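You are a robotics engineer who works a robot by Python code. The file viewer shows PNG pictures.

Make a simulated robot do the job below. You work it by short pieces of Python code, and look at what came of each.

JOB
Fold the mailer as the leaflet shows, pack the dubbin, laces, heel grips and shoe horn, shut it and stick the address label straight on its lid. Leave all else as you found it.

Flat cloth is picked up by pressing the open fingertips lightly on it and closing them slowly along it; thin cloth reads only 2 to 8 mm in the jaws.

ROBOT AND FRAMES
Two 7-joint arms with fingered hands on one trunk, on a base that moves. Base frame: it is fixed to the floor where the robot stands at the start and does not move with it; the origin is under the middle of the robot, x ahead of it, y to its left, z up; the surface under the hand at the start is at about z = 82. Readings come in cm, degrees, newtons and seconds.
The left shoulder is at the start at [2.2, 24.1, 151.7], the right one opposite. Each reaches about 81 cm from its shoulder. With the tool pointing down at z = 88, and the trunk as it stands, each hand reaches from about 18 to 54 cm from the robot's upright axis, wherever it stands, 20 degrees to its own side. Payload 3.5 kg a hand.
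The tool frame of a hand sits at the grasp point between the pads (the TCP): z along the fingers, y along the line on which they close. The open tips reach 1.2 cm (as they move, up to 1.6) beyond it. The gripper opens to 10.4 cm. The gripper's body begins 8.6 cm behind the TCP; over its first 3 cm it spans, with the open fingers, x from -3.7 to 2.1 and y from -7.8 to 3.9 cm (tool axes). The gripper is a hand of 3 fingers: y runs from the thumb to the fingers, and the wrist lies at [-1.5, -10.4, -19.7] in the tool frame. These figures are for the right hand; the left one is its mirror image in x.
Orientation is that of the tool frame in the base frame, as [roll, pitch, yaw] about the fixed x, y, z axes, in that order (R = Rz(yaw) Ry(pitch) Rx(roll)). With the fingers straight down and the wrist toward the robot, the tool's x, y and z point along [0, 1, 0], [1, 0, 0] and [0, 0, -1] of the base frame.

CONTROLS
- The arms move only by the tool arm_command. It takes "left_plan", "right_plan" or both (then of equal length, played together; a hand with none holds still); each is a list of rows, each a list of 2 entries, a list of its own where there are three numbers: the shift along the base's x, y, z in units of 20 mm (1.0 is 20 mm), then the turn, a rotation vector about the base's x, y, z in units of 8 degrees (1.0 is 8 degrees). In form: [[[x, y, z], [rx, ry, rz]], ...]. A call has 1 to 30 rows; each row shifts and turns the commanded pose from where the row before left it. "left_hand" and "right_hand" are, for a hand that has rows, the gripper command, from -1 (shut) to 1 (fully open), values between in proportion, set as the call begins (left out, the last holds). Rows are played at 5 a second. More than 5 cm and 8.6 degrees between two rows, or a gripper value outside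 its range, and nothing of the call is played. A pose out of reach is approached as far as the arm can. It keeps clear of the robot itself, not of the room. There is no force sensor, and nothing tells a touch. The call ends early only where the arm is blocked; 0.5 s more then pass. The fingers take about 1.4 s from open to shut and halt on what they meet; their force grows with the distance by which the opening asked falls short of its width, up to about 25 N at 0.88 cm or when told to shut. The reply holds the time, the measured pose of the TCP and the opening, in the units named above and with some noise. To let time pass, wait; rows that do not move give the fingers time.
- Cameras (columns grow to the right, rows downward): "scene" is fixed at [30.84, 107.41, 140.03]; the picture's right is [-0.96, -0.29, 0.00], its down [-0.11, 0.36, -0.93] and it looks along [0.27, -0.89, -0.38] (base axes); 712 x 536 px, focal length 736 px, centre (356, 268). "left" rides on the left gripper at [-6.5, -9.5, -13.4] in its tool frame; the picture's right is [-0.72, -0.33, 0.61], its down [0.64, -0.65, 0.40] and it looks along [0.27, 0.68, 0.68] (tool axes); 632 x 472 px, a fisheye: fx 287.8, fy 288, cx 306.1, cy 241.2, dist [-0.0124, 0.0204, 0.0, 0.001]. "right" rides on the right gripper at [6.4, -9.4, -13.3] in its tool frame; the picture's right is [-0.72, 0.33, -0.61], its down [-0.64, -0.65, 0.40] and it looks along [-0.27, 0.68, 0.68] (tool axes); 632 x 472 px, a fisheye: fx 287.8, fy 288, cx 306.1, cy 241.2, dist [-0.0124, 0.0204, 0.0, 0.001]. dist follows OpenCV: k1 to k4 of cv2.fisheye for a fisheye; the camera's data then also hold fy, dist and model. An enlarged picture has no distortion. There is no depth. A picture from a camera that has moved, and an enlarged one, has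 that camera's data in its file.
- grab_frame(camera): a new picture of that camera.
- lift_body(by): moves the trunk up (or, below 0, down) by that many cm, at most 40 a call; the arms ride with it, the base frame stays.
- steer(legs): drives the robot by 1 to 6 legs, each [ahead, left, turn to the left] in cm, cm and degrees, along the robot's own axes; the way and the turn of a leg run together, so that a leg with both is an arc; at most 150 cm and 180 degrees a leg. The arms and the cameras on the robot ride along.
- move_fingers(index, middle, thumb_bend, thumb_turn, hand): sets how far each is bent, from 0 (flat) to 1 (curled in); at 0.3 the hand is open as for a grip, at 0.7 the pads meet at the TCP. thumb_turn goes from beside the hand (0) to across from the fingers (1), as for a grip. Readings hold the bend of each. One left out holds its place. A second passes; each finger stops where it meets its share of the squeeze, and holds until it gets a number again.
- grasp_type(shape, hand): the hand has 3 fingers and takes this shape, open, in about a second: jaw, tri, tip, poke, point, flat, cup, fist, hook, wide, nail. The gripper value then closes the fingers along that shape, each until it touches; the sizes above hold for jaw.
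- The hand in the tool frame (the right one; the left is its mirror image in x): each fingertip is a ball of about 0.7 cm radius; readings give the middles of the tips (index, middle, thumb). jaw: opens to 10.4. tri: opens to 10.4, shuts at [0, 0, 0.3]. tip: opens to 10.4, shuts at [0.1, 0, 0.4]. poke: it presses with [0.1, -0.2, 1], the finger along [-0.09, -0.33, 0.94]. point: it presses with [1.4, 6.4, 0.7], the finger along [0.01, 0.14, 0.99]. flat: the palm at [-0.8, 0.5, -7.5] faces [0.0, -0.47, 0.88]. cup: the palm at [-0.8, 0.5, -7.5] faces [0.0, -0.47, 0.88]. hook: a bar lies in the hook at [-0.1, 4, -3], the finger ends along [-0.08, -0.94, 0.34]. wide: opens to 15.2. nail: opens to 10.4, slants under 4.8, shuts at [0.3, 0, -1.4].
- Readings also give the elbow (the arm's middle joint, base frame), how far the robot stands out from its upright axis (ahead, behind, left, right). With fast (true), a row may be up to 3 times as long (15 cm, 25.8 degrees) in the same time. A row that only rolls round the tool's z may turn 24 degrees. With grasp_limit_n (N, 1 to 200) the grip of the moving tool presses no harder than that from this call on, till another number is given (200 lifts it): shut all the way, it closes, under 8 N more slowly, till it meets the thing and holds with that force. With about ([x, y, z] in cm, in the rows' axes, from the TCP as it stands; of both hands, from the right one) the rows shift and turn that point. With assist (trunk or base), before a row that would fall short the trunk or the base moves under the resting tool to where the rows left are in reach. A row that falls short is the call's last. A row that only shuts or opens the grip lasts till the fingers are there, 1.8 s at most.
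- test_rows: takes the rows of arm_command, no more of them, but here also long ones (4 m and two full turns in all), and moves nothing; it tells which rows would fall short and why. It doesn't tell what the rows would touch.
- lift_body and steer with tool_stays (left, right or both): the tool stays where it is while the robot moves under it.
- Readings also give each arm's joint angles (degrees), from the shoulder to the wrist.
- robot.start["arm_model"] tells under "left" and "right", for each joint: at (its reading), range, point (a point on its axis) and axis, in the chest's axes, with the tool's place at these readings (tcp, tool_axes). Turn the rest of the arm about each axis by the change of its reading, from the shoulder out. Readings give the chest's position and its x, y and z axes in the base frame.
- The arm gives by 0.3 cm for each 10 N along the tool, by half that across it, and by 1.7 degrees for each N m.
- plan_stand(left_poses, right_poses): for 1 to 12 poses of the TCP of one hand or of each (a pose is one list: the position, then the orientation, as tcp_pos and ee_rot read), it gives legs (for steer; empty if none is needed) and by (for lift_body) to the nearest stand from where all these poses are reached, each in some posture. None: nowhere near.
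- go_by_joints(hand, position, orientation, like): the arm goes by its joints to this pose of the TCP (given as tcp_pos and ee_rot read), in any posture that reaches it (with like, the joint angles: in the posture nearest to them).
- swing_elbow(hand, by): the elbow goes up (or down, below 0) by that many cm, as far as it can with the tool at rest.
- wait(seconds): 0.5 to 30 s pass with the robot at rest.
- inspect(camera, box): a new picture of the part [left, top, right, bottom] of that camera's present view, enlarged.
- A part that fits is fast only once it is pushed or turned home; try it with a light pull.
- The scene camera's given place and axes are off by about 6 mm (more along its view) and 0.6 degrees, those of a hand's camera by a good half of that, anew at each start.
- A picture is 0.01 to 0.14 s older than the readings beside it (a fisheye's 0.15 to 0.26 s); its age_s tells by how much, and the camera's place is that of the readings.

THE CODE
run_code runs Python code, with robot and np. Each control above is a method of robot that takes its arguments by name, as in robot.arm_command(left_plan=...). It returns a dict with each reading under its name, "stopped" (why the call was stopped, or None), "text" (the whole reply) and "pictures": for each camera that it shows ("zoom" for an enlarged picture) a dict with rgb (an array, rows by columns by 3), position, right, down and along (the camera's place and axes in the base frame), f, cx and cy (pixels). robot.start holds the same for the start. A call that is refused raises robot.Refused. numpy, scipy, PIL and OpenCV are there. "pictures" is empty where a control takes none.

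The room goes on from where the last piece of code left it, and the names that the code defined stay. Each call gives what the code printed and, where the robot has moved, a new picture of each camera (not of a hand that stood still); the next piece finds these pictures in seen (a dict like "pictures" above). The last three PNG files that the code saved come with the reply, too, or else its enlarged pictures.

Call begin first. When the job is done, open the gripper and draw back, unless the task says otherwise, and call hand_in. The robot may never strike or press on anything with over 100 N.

Request:
begin()

```text
The code runs in /workdir/runs/start0.
t: 0.0
left_tcp_pos: [28.3, -2.64, 103.15]
left_ee_rot: [179.9, 0.0, 90.0]
left_width: 10.36
left_shape: jaw
left_bend: [0.3, 0.3, 0.3, 0.97]
left_fingertips: [[-0.63, 5.83, 0.24], [1.13, 5.81, 0.44], [0.01, -5.85, 0.22]]
left_joint angles: [-0.5, 2.2, -58.6, 101.0, -31.1, -79.2, 59.3]
left_elbow: [3.38, 22.68, 121.91]
right_tcp_pos: [37.39, -42.39, 110.73]
right_ee_rot: [-180.0, 0.0, 90.0]
right_width: 10.4
right_shape: jaw
right_bend: [0.3, 0.3, 0.3, 0.97]
right_fingertips: [[0.56, 5.85, 0.34], [-1.15, 5.85, 0.4], [-0.05, -5.86, 0.2]]
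right_joint angles: [-17.3, 53.4, 2.9, 109.6, 40.5, -51.1, 18.0]
right_elbow: [-0.55, -48.38, 133.99]
trunk travel left (down, up): [-61.1, 14.3]
robot x, y, heading: [0.03, 0.15, 0.3]
stands out: [45.0, 24.0, 30.6, 55.5]
chest position: [0.16, 0.05, 151.73]
chest axes: [[1.0, 0.0, -0.0046], [0.0, 1.0, 0.0], [0.0046, 0.0, 1.0]]
at 0 s; pictures: scene, right, left
```

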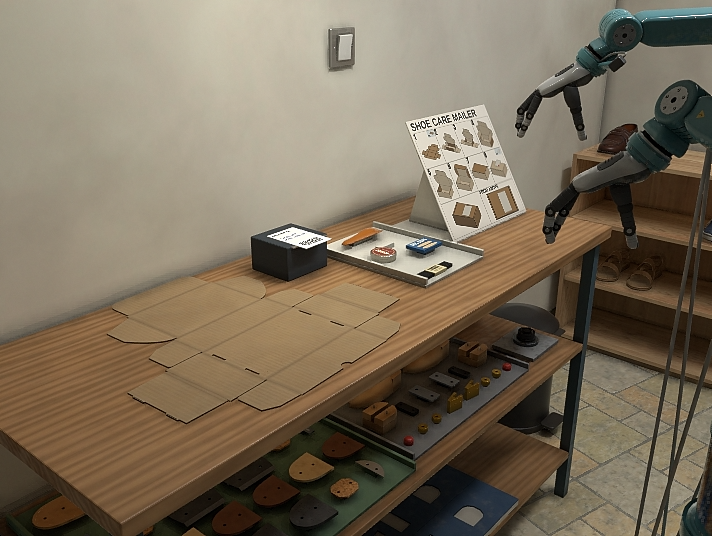

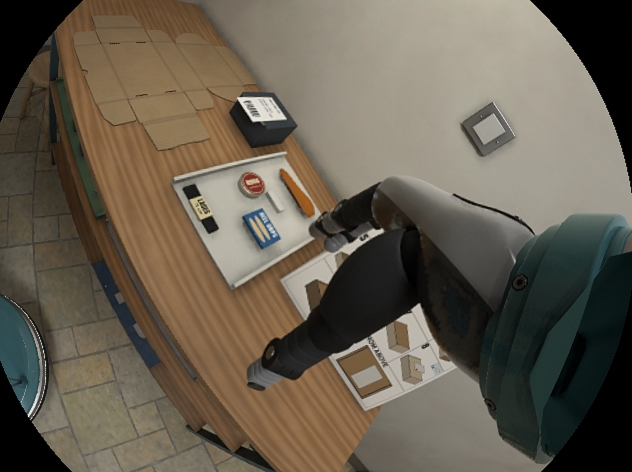

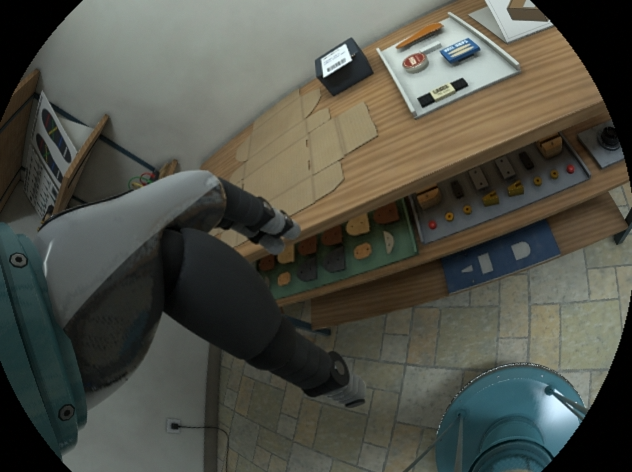

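```python
from PIL import Image
import pprint
print(robot.start.keys())
pprint.pprint(robot.start['arm_model'])
for k,v in robot.start['pictures'].items():
    print(k,{a:b for a,b in v.items() if a!='rgb'})
r=robot.inspect(camera='scene',box=[395,95,535,245])
Image.fromarray(r['pictures']['zoom']['rgb']).save('a.png')
r=robot.inspect(camera='scene',box=[95,250,415,440])
Image.fromarray(r['pictures']['zoom']['rgb']).save('b.png')
print({a:b for a,b in r['pictures']['zoom'].items() if a!='rgb'}, r['pictures']['zoom']['rgb'].shape)
r=robot.inspect(camera='scene',box=[240,200,500,300])
Image.fromarray(r['pictures']['zoom']['rgb']).save('c.png')
```

```text
dict_keys(['stopped', 'text', 't', 'left_tcp_pos', 'left_ee_rot', 'left_width', 'left_shape', 'left_bend', 'left_fingertips', 'left_joint angles', 'left_elbow', 'right_tcp_pos', 'right_ee_rot', 'right_width', 'right_shape', 'right_bend', 'right_fingertips', 'right_joint angles', 'right_elbow', 'trunk travel left (down, up)', 'robot x, y, heading', 'stands out', 'chest position', 'chest axes', 'pictures', 'arm_model'])
{'left': {'at': [-0.49, 2.17, -58.62, 101.04, -31.07, -79.24, 59.28],
          'axis': [[0.0, -1.0, 0.0],
                   [1.0, 0.0, -0.0086],
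                   [0.0086, -0.0379, 0.9992],
                   [-0.8538, -0.5204, -0.0124],
                   [-0.5125, 0.8446, -0.1552],
                   [-0.6843, -0.5108, -0.5204],
                   [-0.6054, 0.0, 0.7959]],
          'point': [[2.0, 17.35, 0.0],
                    [2.0, 24.05, 0.0],
                    [1.92, 24.4, -9.04],
                    [3.24, 22.75, -30.24],
                    [8.06, 14.86, -31.7],
                    [17.76, -1.13, -28.76],
                    [21.09, -1.13, -33.14]],
          'range': [[-66.0, 170.0],
                    [-23.0, 147.0],
                    [-147.0, 147.0],
                    [2.0, 144.0],
                    [-164.0, 164.0],
                    [-115.0, 115.0],
                    [-172.0, 172.0]],
          'slides': [False, False, False, False, False, False, False],
          'tcp': [28.3, -2.64, -48.44],
          'tool_axes': [[0.0001, 1.0, 0.0001],
                        [1.0, -0.0001, 0.0045],
                        [0.0045, 0.0001, -1.0]]},
 'right': {'at': [-17.32, 53.37, 2.89, 109.61, 40.53, -51.06, 17.99],
           'axis': [[0.0, -1.0, 0.0],
                    [-0.9546, 0.0, 0.2978],
                    [-0.1777, -0.8025, -0.5696],
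                    [0.1906, -0.5959, 0.7801],
                    [0.9691, 0.241, -0.0526],
                    [0.2467, -0.9507, 0.1878],
                    [0.6053, -0.0002, -0.796]],
           'point': [[2.0, -17.35, 0.0],
                     [2.0, -24.05, 0.0],
                     [0.39, -31.31, -5.15],
                     [-0.59, -48.34, -17.92],
                     [8.5, -48.4, -20.18],
                     [26.84, -43.83, -21.18],
                     [30.17, -43.83, -25.56]],
           'range': [[-66.0, 170.0],
                     [-23.0, 147.0],
                     [-147.0, 147.0],
                     [2.0, 144.0],
                     [-164.0, 164.0],
                     [-115.0, 115.0],
                     [-172.0, 172.0]],
           'slides': [False, False, False, False, False, False, False],
           'tcp': [37.37, -42.33, -40.86],
           'tool_axes': [[-0.0008, 1.0, -0.0009],
                         [1.0, 0.0008, 0.0044],
                         [0.0044, -0.0009, -1.0]]}}
scene {'position': array([ 30.84, 107.41, 140.03]), 'right': array([-0.9555, -0.295 ,  0.    ]), 'down': array([-0.111 ,  0.3597, -0.9265]), 'along': array([ 0.2733, -0.8852, -0.3764]), 'f': 736.3, 'cx': 356.0, 'cy': 268.0, 'age_s': 0.048}
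right {'position': array([ 27.84, -35.95, 123.97]), 'right': array([ 0.3262, -0.719 ,  0.6137]), 'down': array([-0.6526, -0.641 , -0.404 ]), 'along': array([ 0.6838, -0.2688, -0.6783]), 'f': 287.8, 'cx': 306.1, 'cy': 241.2, 'fy': 288.0, 'dist': array([-0.0124,  0.0204,  0.    ,  0.001 ]), 'model': 'fisheye', 'age_s': 0.235}
left {'position': array([ 18.61,  -9.06, 116.64]), 'right': array([-0.3258, -0.7199, -0.6129]), 'down': array([-0.6531,  0.64  , -0.4046]), 'along': array([ 0.6835,  0.2684, -0.6787]), 'f': 287.8, 'cx': 306.1, 'cy': 241.2, 'fy': 288.0, 'dist': array([-0.0124,  0.0204,  0.    ,  0.001 ]), 'model': 'fisheye', 'age_s': 0.224}
{'position': array([ 30.84, 107.41, 140.03]), 'right': array([-0.9555, -0.295 ,  0.    ]), 'down': array([-0.111 ,  0.3597, -0.9265]), 'along': array([ 0.2733, -0.8852, -0.3764]), 'f': 1638.3, 'cx': 580.7, 'cy': 96.7, 'age_s': 0.048} (536, 712, 3)
at 0 s; pictures: a.png, b.png, c.png
```

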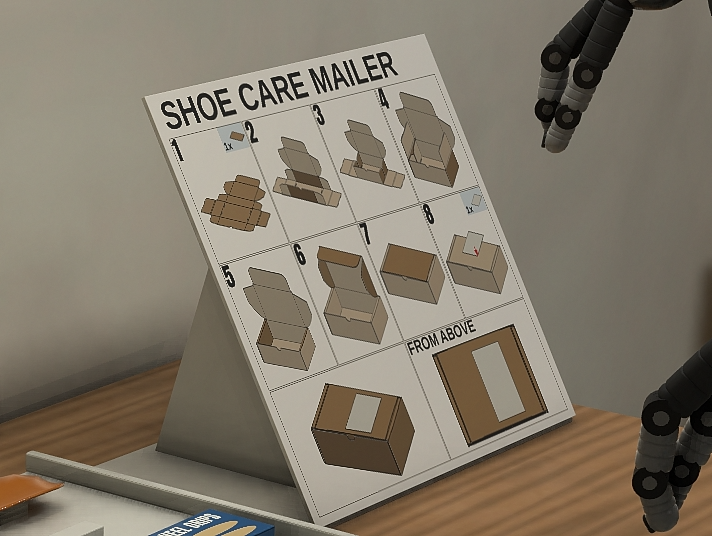

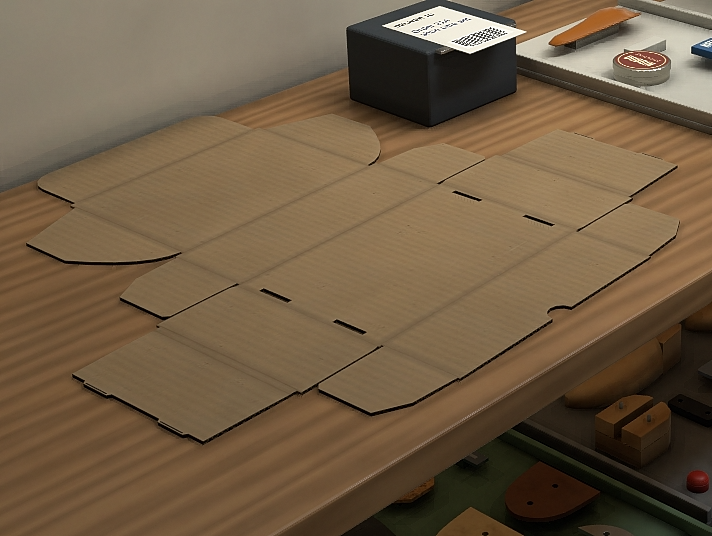

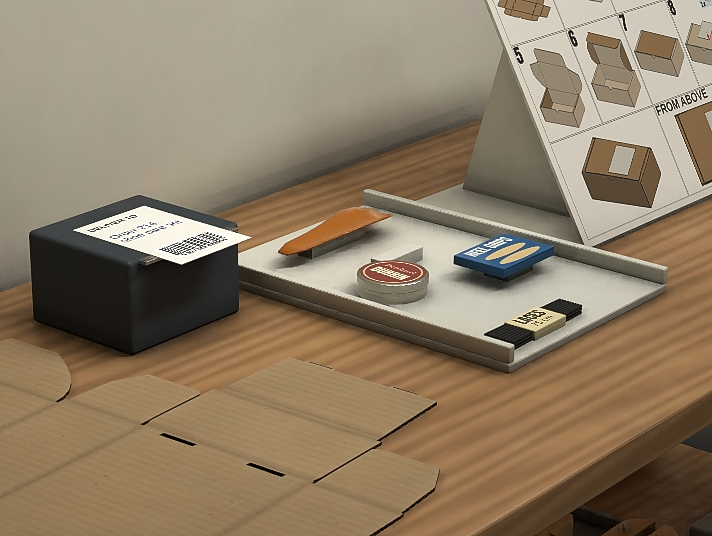

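```python
def zoom(cam,box,name):
    r=robot.inspect(camera=cam,box=box)
    p=r['pictures']['zoom']
    Image.fromarray(p['rgb']).save(name)
    return p
zoom('scene',[412,118,502,170],'a.png')
zoom('scene',[425,145,515,200],'b.png')
zoom('scene',[435,175,530,240],'c.png')
```

```text
at 0 s; pictures: a.png, b.png, c.png
```

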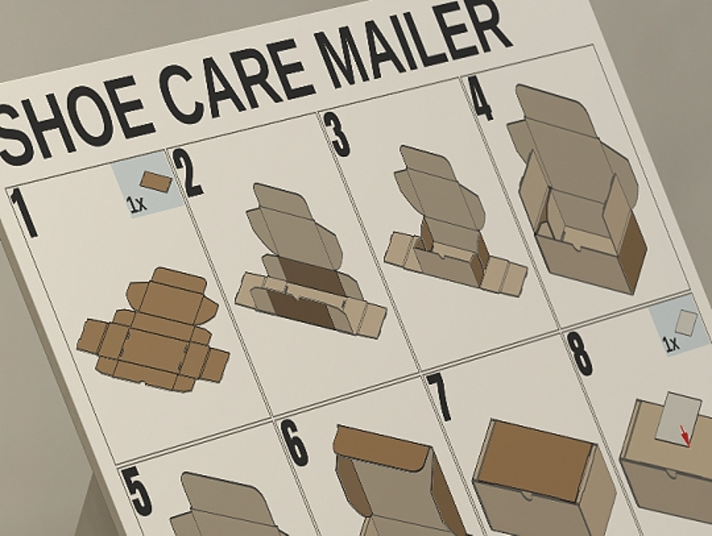

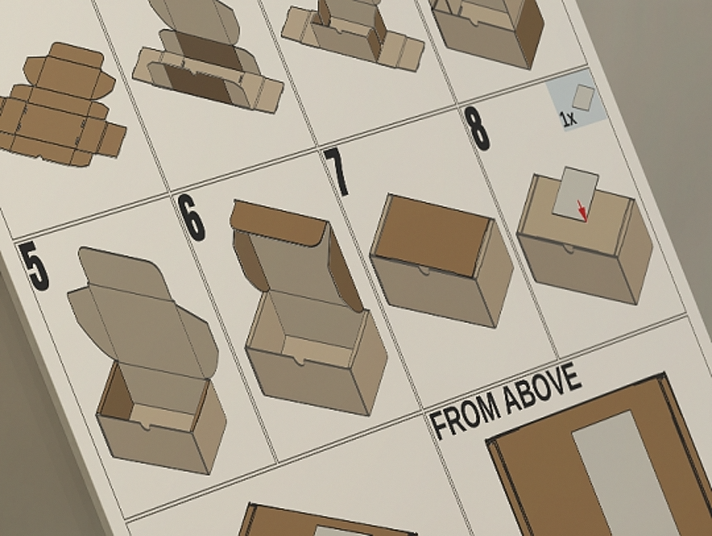

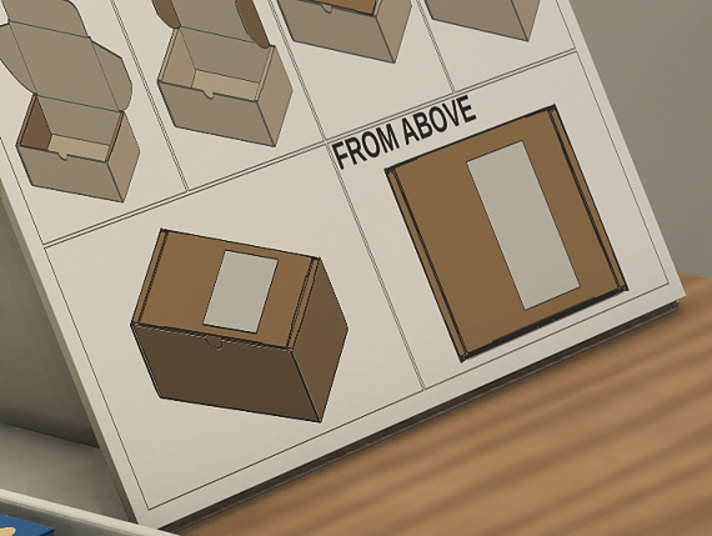

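```python
import cv2
from scipy.spatial.transform import Rotation as Rot
def proj(p,P):
    P=np.asarray(P,float); d=P-np.asarray(p['position'])
    x=d@p['right']; y=d@p['down']; z=d@p['along']
    if p.get('model')=='fisheye':
        r=np.hypot(x,y); th=np.arctan2(r,z); k=p['dist']
        td=th*(1+k[0]*th**2+k[1]*th**4+k[2]*th**6+k[3]*th**8)
        s=td/np.maximum(r,1e-9)
        return np.stack([p['cx']+p['f']*x*s,p['cy']+p['fy']*y*s],-1)
    z=np.where(z>1e-3,z,1e-3)
    return np.stack([p['cx']+p['f']*x/z,p['cy']+p['f']*y/z],-1)
def ray(p,uv):
    u,v=uv
    if p.get('model')=='fisheye':
        a=(u-p['cx'])/p['f']; b=(v-p['cy'])/p['fy']; td=np.hypot(a,b); k=p['dist']; th=td
        for _ in range(20):
            th=td/(1+k[0]*th**2+k[1]*th**4+k[2]*th**6+k[3]*th**8)
        s=np.sin(th)/max(td,1e-9); d=np.array([a*s,b*s,np.cos(th)])
    else:
        d=np.array([(u-p['cx'])/p['f'],(v-p['cy'])/p['f'],1.])
    D=d[0]*np.asarray(p['right'])+d[1]*np.asarray(p['down'])+d[2]*np.asarray(p['along'])
    return D/np.linalg.norm(D)
def onz(p,uv,z):
    D=ray(p,uv); o=np.asarray(p['position']); return o+D*(z-o[2])/D[2]
def tri(*obs):
    A=np.zeros((3,3));b=np.zeros(3)
    for p,uv in obs:
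        D=ray(p,uv);M=np.eye(3)-np.outer(D,D);A+=M;b+=M@np.asarray(p['position'])
    X=np.linalg.solve(A,b)
    res=[np.linalg.norm(np.cross(X-np.asarray(p['position']),ray(p,uv))) for p,uv in obs]
    return X,np.round(res,2)
def topview(p,z,xr,yr,s=10,name=None,grid=5):
    # up = +x, left = +y
    xs=np.arange(xr[1],xr[0],-1/s); ys=np.arange(yr[1],yr[0],-1/s)
    X,Y=np.meshgrid(xs,ys,indexing='ij')
    uv=proj(p,np.stack([X,Y,np.full_like(X,z)],-1)).astype(np.float32)
    im=cv2.remap(p['rgb'],uv[...,0],uv[...,1],cv2.INTER_CUBIC)
    if grid:
        ov=im.copy()
        for x in range(int(np.ceil(xr[0]/grid))*grid,int(xr[1])+1,grid):
            r=int(round((xr[1]-x)*s)); cv2.line(ov,(0,r),(im.shape[1],r),(0,255,255),1)
        for y in range(int(np.ceil(yr[0]/grid))*grid,int(yr[1])+1,grid):
            c=int(round((yr[1]-y)*s)); cv2.line(ov,(c,0),(c,im.shape[0]),(0,255,255),1)
        im=cv2.addWeighted(ov,0.25,im,0.75,0)
        for x in range(int(np.ceil(xr[0]/grid))*grid,int(xr[1])+1,grid):
            r=int(round((xr[1]-x)*s)); cv2.putText(im,str(x),(2,r-2),0,0.4,(255,255,0),1)
        for y in range(int(np.ceil(yr[0]/grid))*grid,int(yr[1])+1,grid):
            c=int(round((yr[1]-y)*s)); cv2.putText(im,str(y),(c+2,12),0,0.4,(255,255,0),1)
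    if name: Image.fromarray(im).save(name)
    return im
S0=robot.start['pictures']
topview(S0['scene'],82,(30,100),(-70,60),8,'a.png')
topview(S0['left'],82,(30,100),(-70,60),8,'b.png')
topview(S0['right'],82,(30,100),(-70,60),8,'c.png')
```

```text
at 0 s; pictures: a.png, b.png, c.png
```

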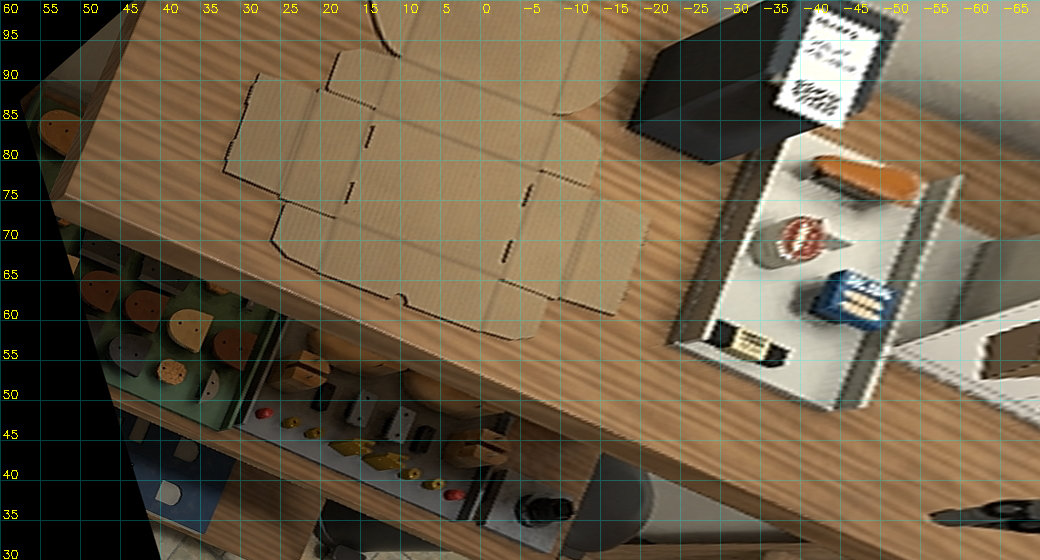

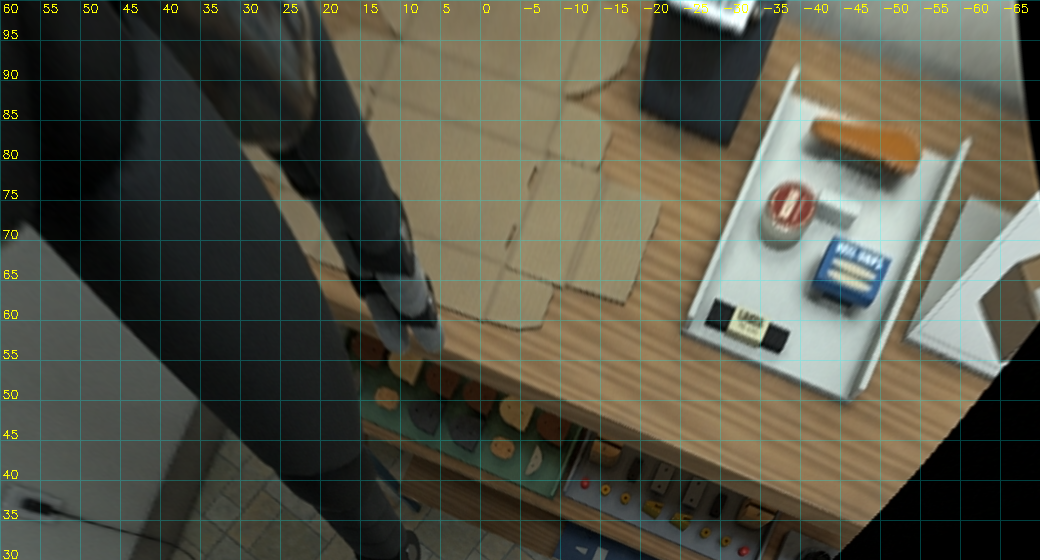

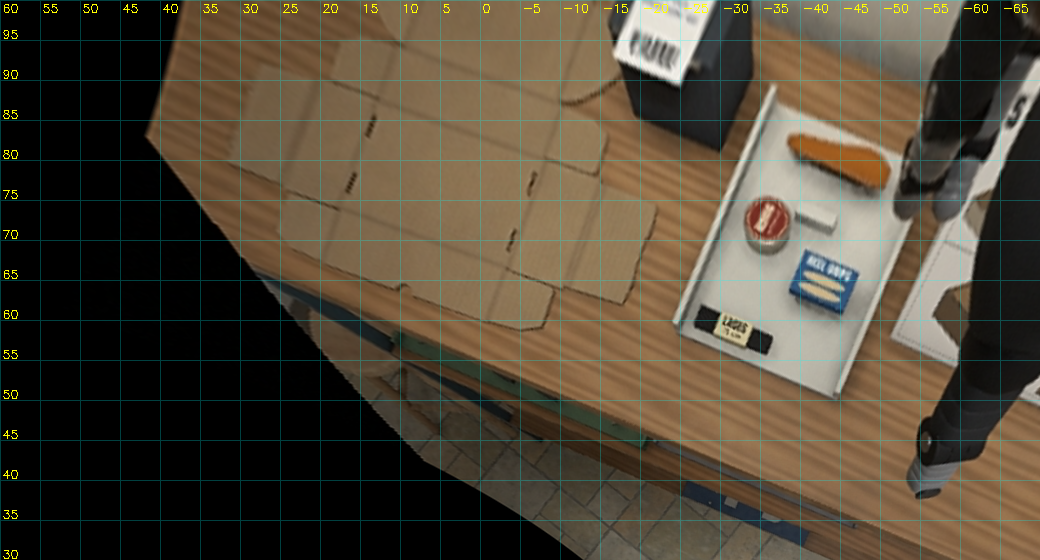

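```python
import time
np.set_printoptions(precision=2,suppress=True,linewidth=150)
ST=dict(robot.start)
def upd(r):
    for k,v in r.items():
        if k not in('pictures',): ST[k]=v
    if r.get('stopped'): print('STOPPED:',r['stopped'])
    return r
def eul2R(e): return Rot.from_euler('xyz',e,degrees=True).as_matrix()
def R2eul(R): return Rot.from_matrix(R).as_euler('xyz',degrees=True)
def pose(h): return np.array(ST[h+'_tcp_pos'],float),eul2R(ST[h+'_ee_rot'])
def Rz(a): return Rot.from_euler('z',a,degrees=True).as_matrix()
def Ry(a): return Rot.from_euler('y',a,degrees=True).as_matrix()
def Rx(a): return Rot.from_euler('x',a,degrees=True).as_matrix()
r=upd(robot.arm_command(left_plan=[[[0,1.5,1],[0,0,0]]]*4))
print(r['text'])
r=upd(robot.steer(legs=[[0,18,0],[0,0,-20],[20,11,0]]))
print(r['text'])
```

```text
t: 1.4
left_tcp_pos: [28.18, 9.4, 111.2]
left_ee_rot: [179.9, 0.1, 89.9]
left_width: 10.36
left_shape: jaw
left_bend: [0.3, 0.3, 0.3, 0.97]
left_fingertips: [[-0.63, 5.83, 0.24], [1.13, 5.81, 0.44], [0.01, -5.85, 0.22]]
left_joint angles: [-4.1, 20.0, -48.0, 131.5, -18.6, -89.5, 48.6]
left_elbow: [1.76, 32.1, 122.75]
right_tcp_pos: [37.39, -42.41, 110.72]
right_ee_rot: [-180.0, -0.1, 90.0]
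right_width: 10.4
right_shape: jaw
right_bend: [0.3, 0.3, 0.3, 0.97]
right_fingertips: [[0.56, 5.85, 0.34], [-1.15, 5.85, 0.4], [-0.05, -5.86, 0.2]]
right_joint angles: [-17.3, 53.4, 2.9, 109.6, 40.5, -51.0, 18.0]
right_elbow: [-0.55, -48.38, 133.99]
left joints allow a turn about the tool's z of: [310.0, -10.0]
trunk travel left (down, up): [-61.1, 14.3]
robot x, y, heading: [0.03, 0.15, 0.3]
stands out: [45.0, 24.0, 39.4, 55.6]
chest position: [0.16, 0.03, 151.75]
chest axes: [[1.0, 0.0, -0.0045], [0.0, 1.0, 0.0002], [0.0045, -0.0002, 1.0]]
t: 5.9
left_tcp_pos: [52.13, 20.07, 111.19]
left_ee_rot: [179.9, 0.0, 69.8]
left_width: 10.36
left_shape: jaw
left_bend: [0.3, 0.3, 0.3, 0.97]
left_fingertips: [[-0.63, 5.83, 0.24], [1.13, 5.81, 0.44], [0.01, -5.85, 0.22]]
left_joint angles: [-4.1, 19.9, -48.1, 131.4, -18.7, -89.6, 48.6]
left_elbow: [35.27, 51.03, 122.6]
right_tcp_pos: [43.0, -31.51, 110.58]
right_ee_rot: [-180.0, 0.0, 69.9]
right_width: 10.4
right_shape: jaw
right_bend: [0.3, 0.3, 0.3, 0.97]
right_fingertips: [[0.56, 5.85, 0.34], [-1.15, 5.85, 0.4], [-0.05, -5.86, 0.2]]
right_joint angles: [-17.3, 53.4, 2.9, 109.6, 40.5, -51.0, 18.0]
right_elbow: [5.33, -23.84, 133.67]
trunk travel left (down, up): [-61.1, 14.3]
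robot x, y, heading: [22.41, 21.6, -19.7]
stands out: [44.9, 24.0, 39.4, 55.6]
chest position: [22.69, 21.12, 151.72]
chest axes: [[0.9386, -0.345, -0.0039], [0.345, 0.9386, 0.0004], [0.0036, -0.0018, 1.0]]
at 6 s; pictures: scene, right, left
```

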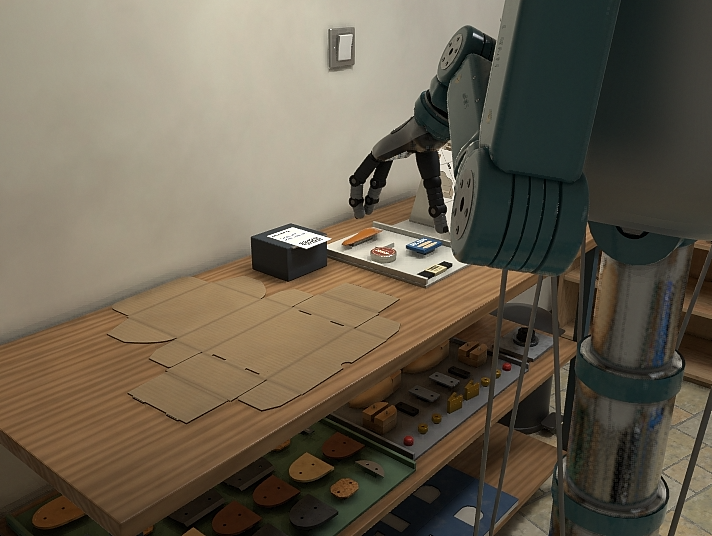

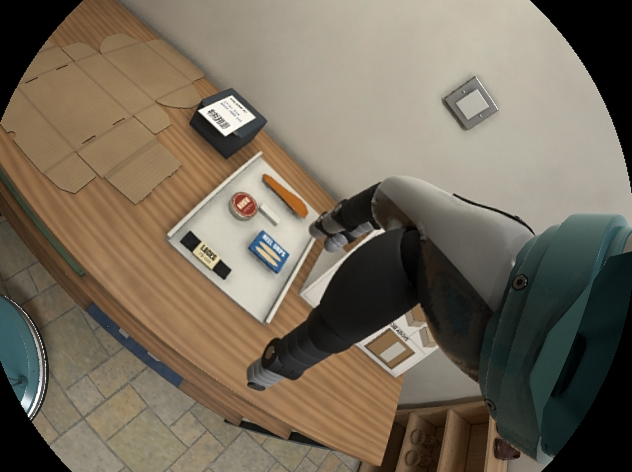

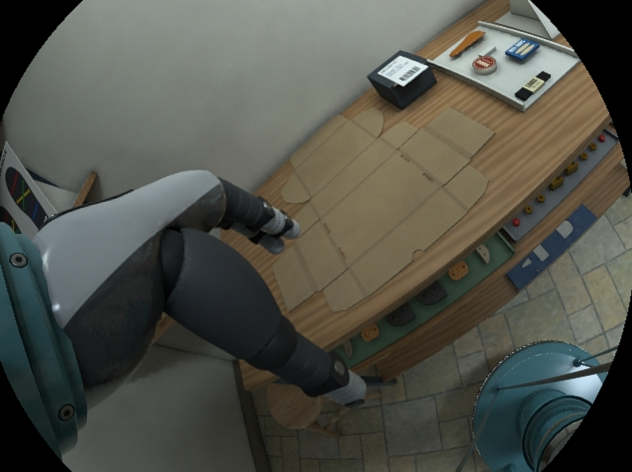

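```python
WO=np.array([76.5,5.0,82.0]); WR=Rz(-20)
def W2B(p): return np.asarray(p,float)@WR.T+WO
def B2W(p): return (np.asarray(p,float)-WO)@WR
def camW(p):
    q=dict(p); q['position']=B2W(p['position'])
    for k in('right','down','along'): q[k]=np.asarray(p[k])@WR
    return q
def poseW(h):
    p,R=pose(h); return B2W(p),WR.T@R
def grab(cam):
    r=robot.grab_frame(camera=cam); return camW(r['pictures'][cam])
def zoom(cam,box,name=None):
    r=robot.inspect(camera=cam,box=[int(b) for b in box]); p=r['pictures']['zoom']
    if name: Image.fromarray(p['rgb']).save(name)
    return camW(p)
def save(im,name): Image.fromarray(im).save(name)
CMD={h:poseW(h) for h in('left','right')}
def resync(h=None):
    for k in([h] if h else['left','right']): CMD[k]=poseW(k)
def interp(a,b,n):
    rv=Rot.from_matrix(b[1]@a[1].T).as_rotvec()
    return [(a[0]+(b[0]-a[0])*i/n,Rot.from_rotvec(rv*i/n).as_matrix()@a[1]) for i in range(1,n+1)]
def nsteps(a,b,step,ang):
    return max(1,int(np.ceil(np.linalg.norm(b[0]-a[0])/step-1e-6)),int(np.ceil(np.degrees(Rot.from_matrix(b[1]@a[1].T).magnitude())/ang-1e-6)))
def torows(start,ps):
    rows=[];a=start
    for b in ps:
        d=WR@(b[0]-a[0])/2; rv=WR@Rot.from_matrix(b[1]@a[1].T).as_rotvec(degrees=True)/8
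        rows.append([[float(x) for x in d],[float(x) for x in rv]]); a=b
    return rows
def norm_t(h,t,prev):
    if isinstance(t,tuple) and len(t)==2: 
        return (prev[0] if t[0] is None else np.asarray(t[0],float), prev[1] if t[1] is None else np.asarray(t[1],float))
    return (np.asarray(t,float),prev[1])
def plan(L=None,R=None,step=3.0,ang=7.5):
    T={h:(t if isinstance(t,list) else [t]) for h,t in(('left',L),('right',R)) if t is not None}
    n=max(len(t) for t in T.values())
    cur={h:CMD[h] for h in T}; out={h:[] for h in T}
    for i in range(n):
        tg={h:(norm_t(h,T[h][i],cur[h]) if i<len(T[h]) else cur[h]) for h in T}
        k=max(nsteps(cur[h],tg[h],step,ang) for h in T)
        for h in T: out[h]+=interp(cur[h],tg[h],k); cur[h]=tg[h]
    return out
def show(hs=('left','right')):
    for h in hs:
        p,R=poseW(h); e=p-CMD[h][0]; a=np.degrees(Rot.from_matrix(R@CMD[h][1].T).magnitude())
        print(h,'p',p,'err',e,'ang %.1f'%a,'w',ST[h+'_width'],'q',np.round(ST[h+'_joint angles']).astype(int))
def go(L=None,R=None,step=3.0,ang=7.5,gl=None,gr=None,quiet=False,**kw):
    out=plan(L,R,step,ang); n=len(next(iter(out.values()))); ok=True
    for s in range(0,n,30):
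        a={}
        for h in out:
            a[h+'_plan']=torows(CMD[h],out[h][s:s+30])
        if gl is not None and 'left' in out: a['left_hand']=gl
        if gr is not None and 'right' in out: a['right_hand']=gr
        r=upd(robot.arm_command(**a,**kw))
        for h in out: CMD[h]=out[h][s:s+30][-1]
        bad=[h for h in out if np.linalg.norm(poseW(h)[0]-CMD[h][0])>1.2]
        if r.get('stopped') or bad:
            print('PROBLEM',r['text'][:700]); show(list(out)); ok=False
            for h in out: resync(h)
            break
    global LAST; LAST=r
    if not quiet: show(list(out))
    return ok
def test(L=None,R=None):
    out=plan(L,R,1e3,170)
    r=robot.test_rows(**{h+'_plan':torows(CMD[h],out[h]) for h in out}); return r['text']
def P(*a): return np.array(a,float)
pl=grab('left'); pr=grab('right'); ps=grab('scene')
topview(pl,0,(-25,42),(-60,40),10,'a.png');topview(pr,0,(-25,42),(-60,40),10,'b.png');topview(ps,0,(-25,42),(-60,40),10,'c.png')
print(B2W([*ST['robot x, y, heading'][:2],0])); show()
```

```text
[-56.51  -2.9  -82.  ]
left p [-28.05   5.83  29.19] err [0. 0. 0.] ang 0.0 w 10.36 q [ -4  20 -48 131 -19 -90  49]
right p [-18.99 -45.77  28.58] err [0. 0. 0.] ang 0.0 w 10.4 q [-17  53   3 110  40 -51  18]
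at 6 s; pictures: a.png, b.png, c.png
```

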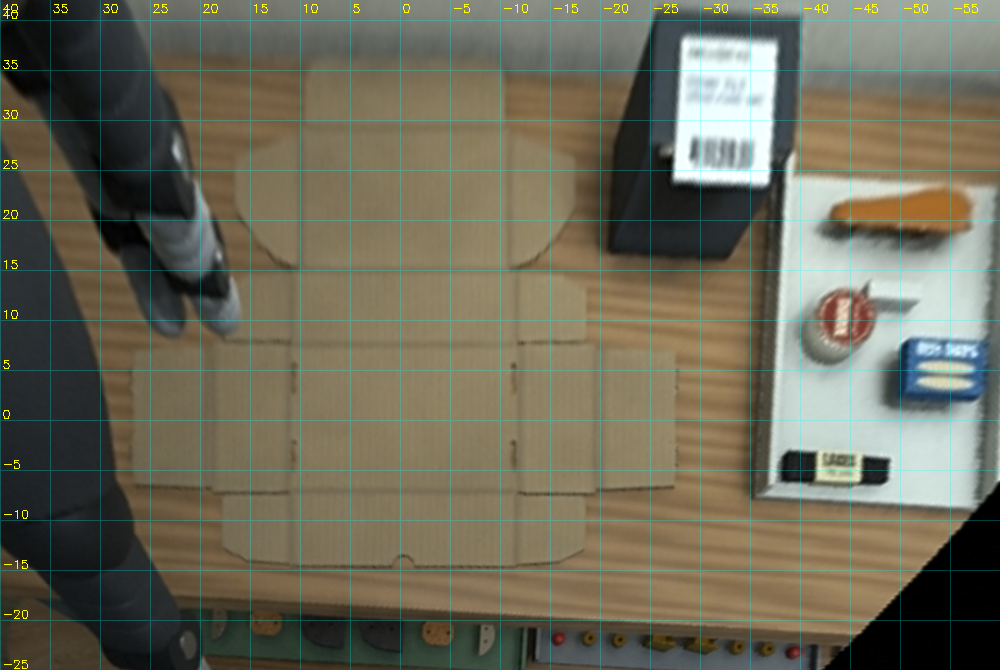

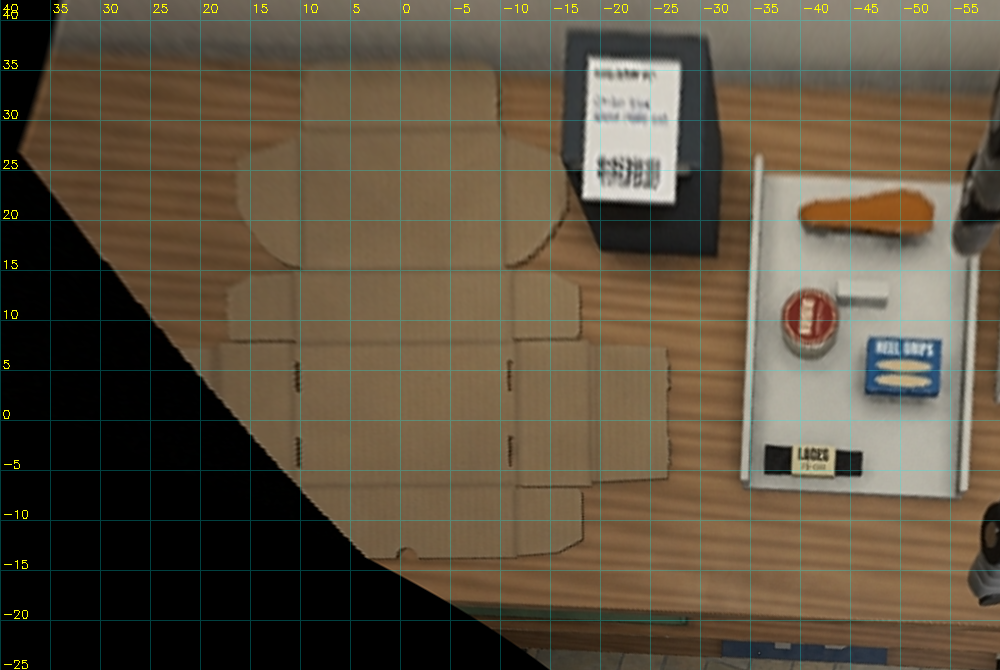

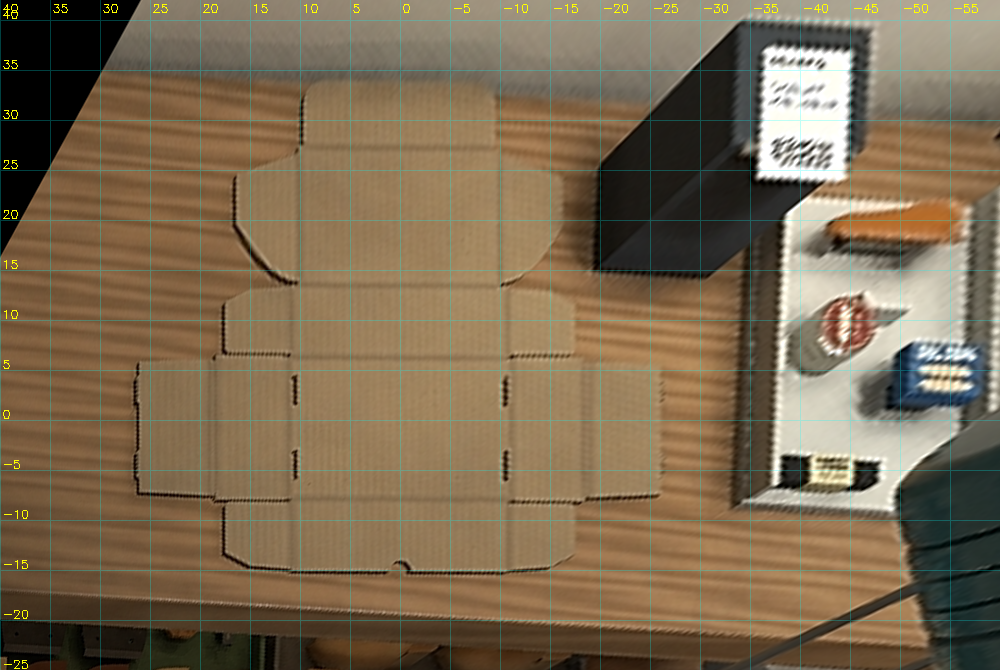

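```python
zoom('scene',[110,340,270,430],'a.png')
zoom('scene',[100,265,280,370],'b.png')
zoom('scene',[335,150,455,240],'c.png')
```

```text
at 6 s; pictures: a.png, b.png, c.png
```

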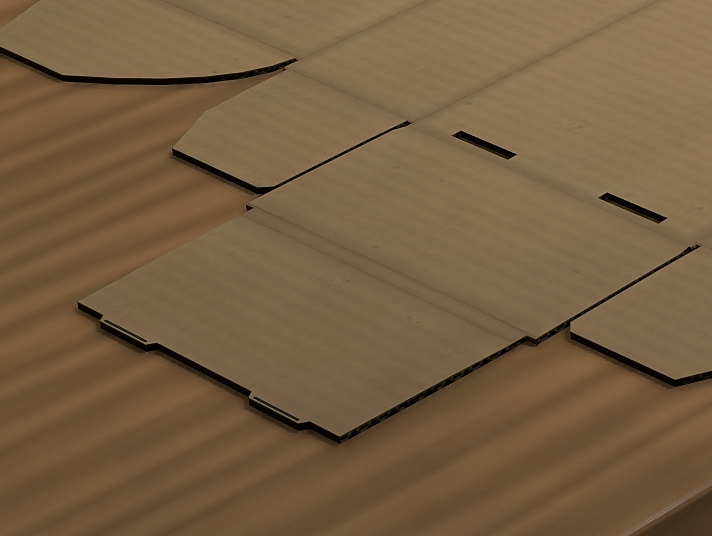

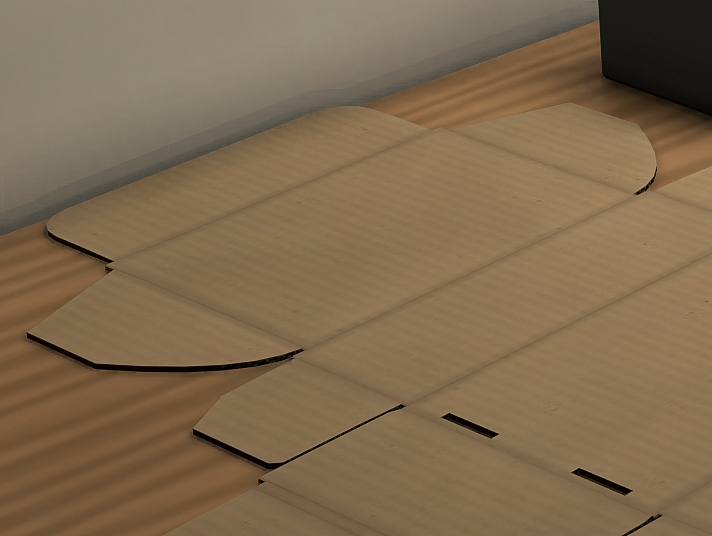

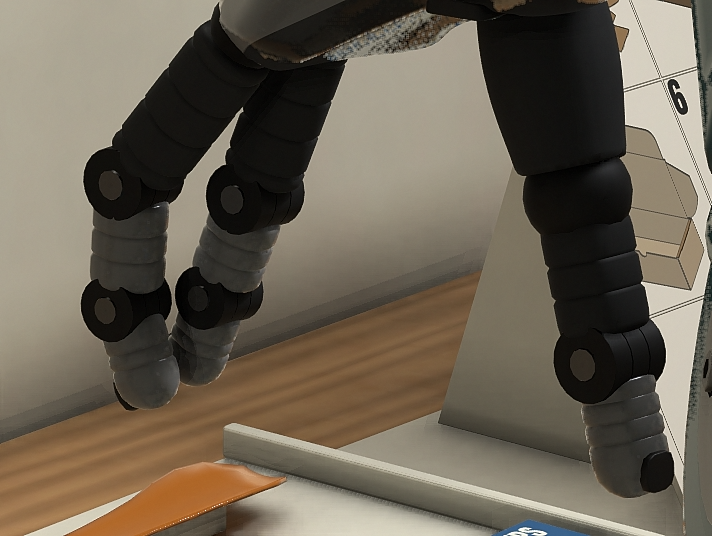

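```python
R0=np.array([[0,1,0],[1,0,0],[0,0,-1.]]).T
print(test(R=(P(-22,-52,30),Rz(-40)@R0)))
go(R=(P(-22,-52,30),Rz(-40)@R0))
pr=grab('right'); save(pr['rgb'],'a.png')
```

```text
every row is in reach
right fingertips at the last pose, as now bent (base frame): [[41.5, -41.0, 111.8], [40.1, -41.9, 111.7], [35.1, -31.2, 111.9]]
right p [-22.07 -51.88  30.18] err [-0.07  0.12  0.18] ang 0.2 w 10.4 q [-19  40  14 115  16 -74  48]
at 8 s; pictures: scene, right, a.png
```

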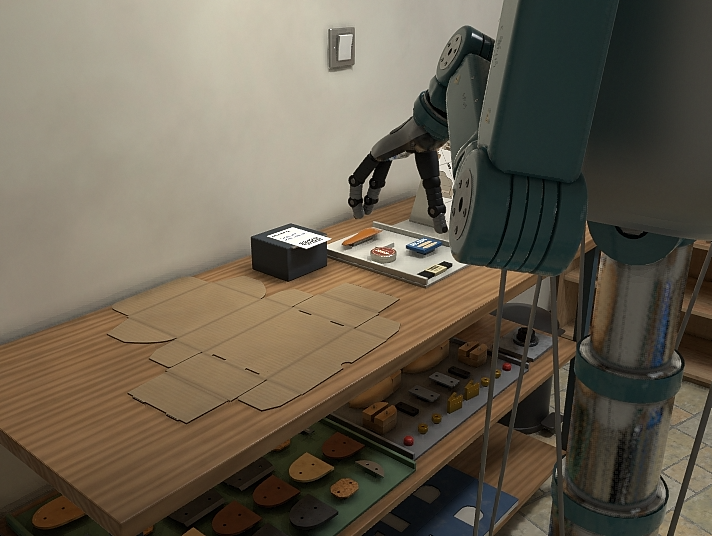

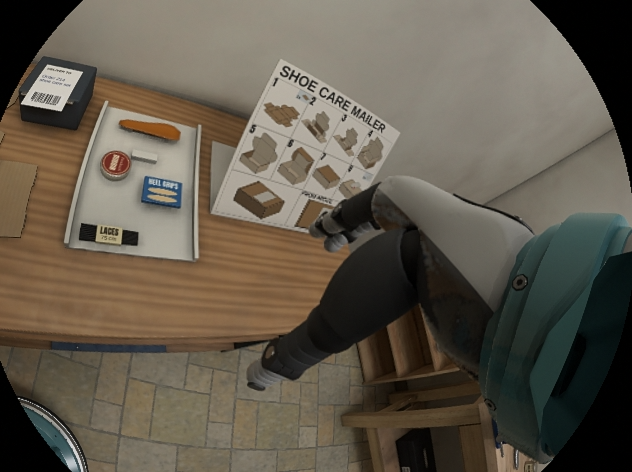

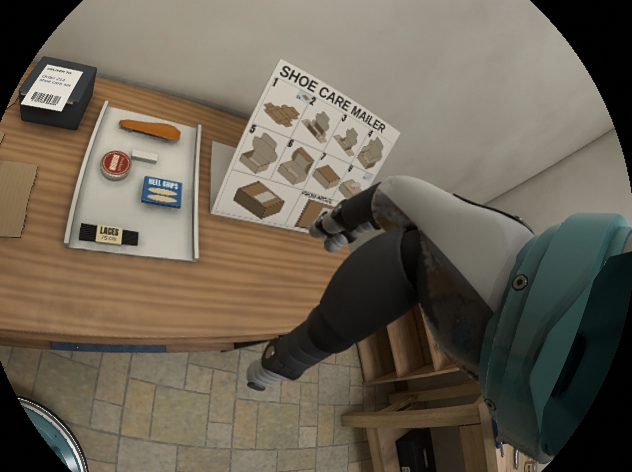

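```python
go(R=(P(-20,-57,20),Rz(-58)@R0))
pr=grab('right')
zl1=zoom('right',[90,20,330,200],'a.png')
```

```text
right p [-19.86 -57.    20.14] err [ 0.14 -0.    0.14] ang 0.2 w 10.38 q [ -5  31   8  87   1 -64  57]
at 9 s; pictures: scene, right, a.png
```

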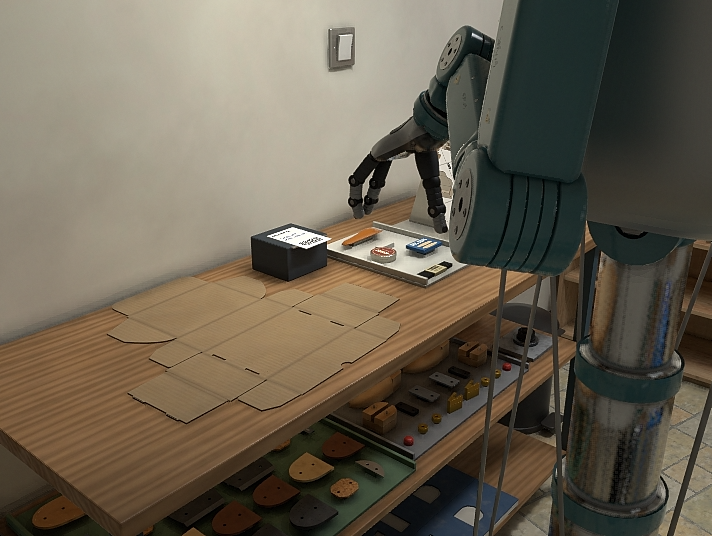

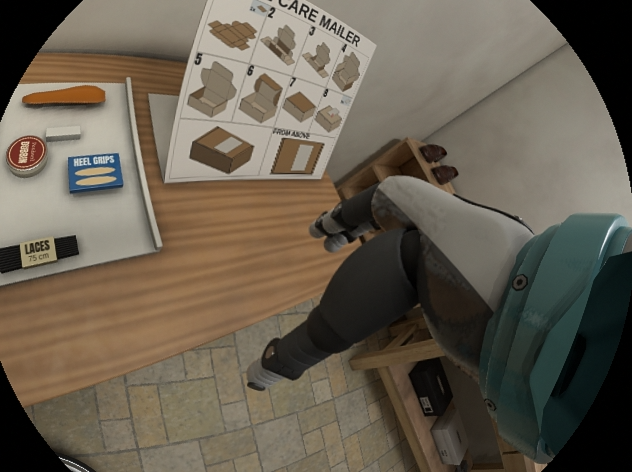

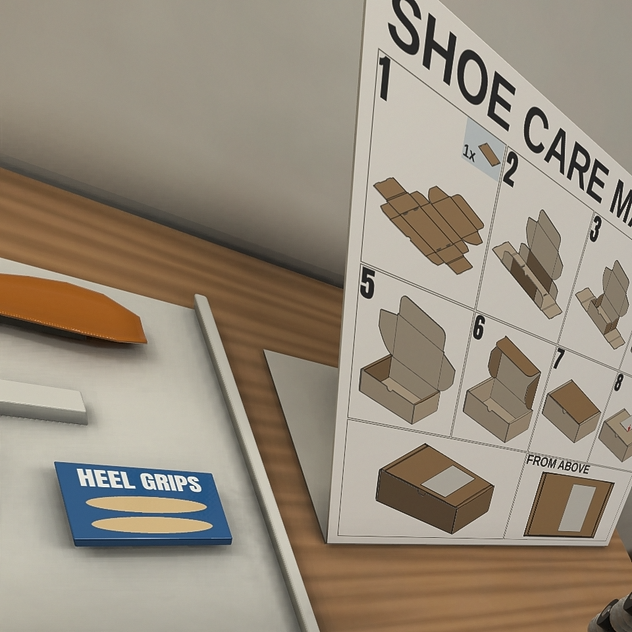

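```python
za=zoom('right',[262,120,332,190],'a.png')
zb=zoom('right',[255,10,365,100],'b.png')
zc=zoom('right',[180,55,290,135],'c.png')
```

```text
at 9 s; pictures: a.png, b.png, c.png
```

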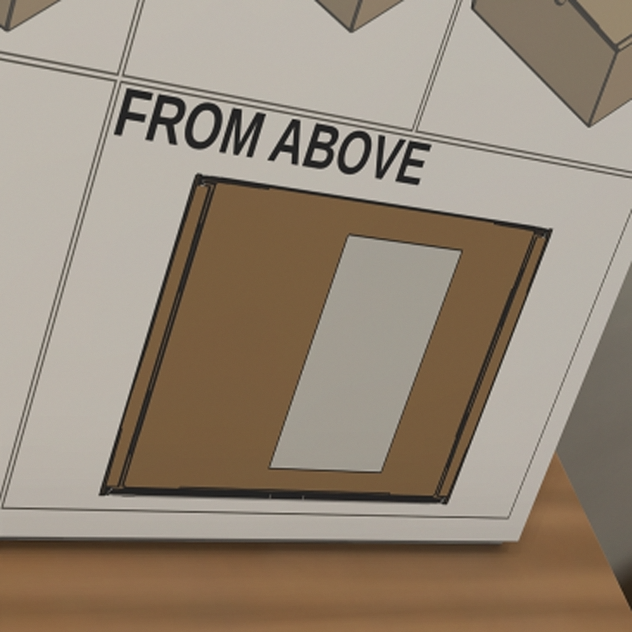

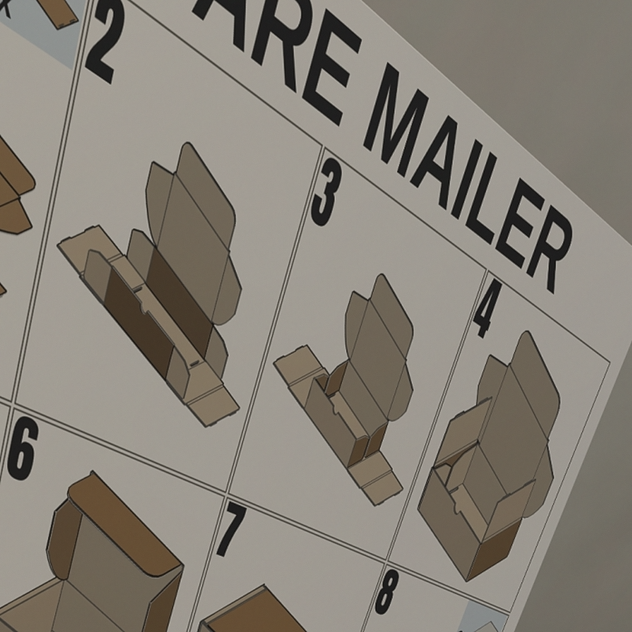

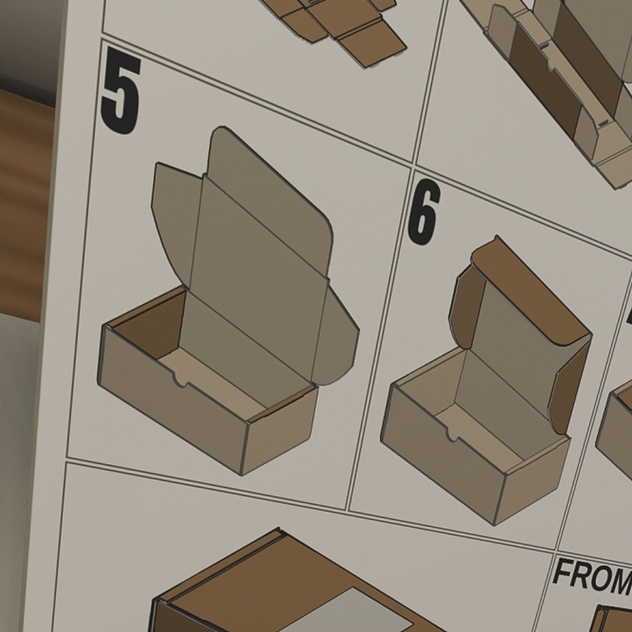

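```python
H=cv2.getPerspectiveTransform(np.float32([(196,174),(552,229),(447,504),(100,495)]),np.float32([(7.5,11.4),(7.5,-11.4),(-7.5,-11.4),(-7.5,11.4)]))
print(cv2.perspectiveTransform(np.float32([[(348,235),(462,250),(382,472),(269,468)]]),H))
go(R=[(P(-20,-50,32),Rz(-30)@R0),(P(-20,-25,32),R0)],L=[(P(-24,14,32),R0),(P(-20,20,32),R0)])
r=upd(robot.steer(legs=[[8,2,0]])); r=upd(robot.lift_body(by=-10)); resync(); show()
print(r['text'])
print(B2W([*ST['robot x, y, heading'][:2],0]))
```

```text
[[[ 5.82  1.75]
  [ 5.86 -5.78]
  [-5.82 -5.83]
  [-5.85  1.78]]]
left p [-19.8   20.13  31.92] err [ 0.2   0.13 -0.08] ang 0.2 w 10.36 q [  0  39 -24 130  13 -79  41]
right p [-19.98 -24.97  32.15] err [0.02 0.03 0.15] ang 0.4 w 10.38 q [ -1  31 -23 130   8 -83  36]
left p [-12.04  22.12  22.3 ] err [0. 0. 0.] ang 0.0 w 10.36 q [ -4  32 -17 131  10 -81  33]
right p [-11.95 -23.02  22.12] err [0. 0. 0.] ang 0.0 w 10.38 q [ -4  25 -17 131   6 -84  29]
t: 15.7
left_tcp_pos: [72.75, 29.9, 104.3]
left_ee_rot: [179.9, 0.0, 69.8]
left_width: 10.36
left_shape: jaw
left_bend: [0.3, 0.3, 0.3, 0.97]
left_fingertips: [[-0.63, 5.83, 0.24], [1.13, 5.81, 0.44], [0.01, -5.85, 0.22]]
left_joint angles: [-3.8, 32.3, -17.3, 131.3, 10.5, -81.2, 33.2]
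left_elbow: [47.34, 56.24, 115.79]
right_tcp_pos: [57.4, -12.55, 104.12]
right_ee_rot: [179.8, 0.1, 69.7]
right_width: 10.38
right_shape: jaw
right_bend: [0.3, 0.3, 0.3, 0.97]
right_fingertips: [[0.56, 5.85, 0.34], [-1.15, 5.85, 0.4], [-0.05, -5.86, 0.2]]
right_joint angles: [-3.6, 24.8, -17.0, 131.3, 5.7, -84.4, 28.6]
right_elbow: [21.23, -14.52, 113.56]
trunk travel left (down, up): [-51.1, 24.3]
robot x, y, heading: [30.51, 20.01, -20.2]
stands out: [43.9, 24.0, 46.5, 42.7]
chest position: [31.38, 20.02, 141.64]
chest axes: [[0.9384, -0.3449, -0.0196], [0.345, 0.9386, 0.0], [0.0184, -0.0068, 0.9998]]
[-48.35  -1.62 -82.  ]
at 16 s; pictures: scene, right, left
```

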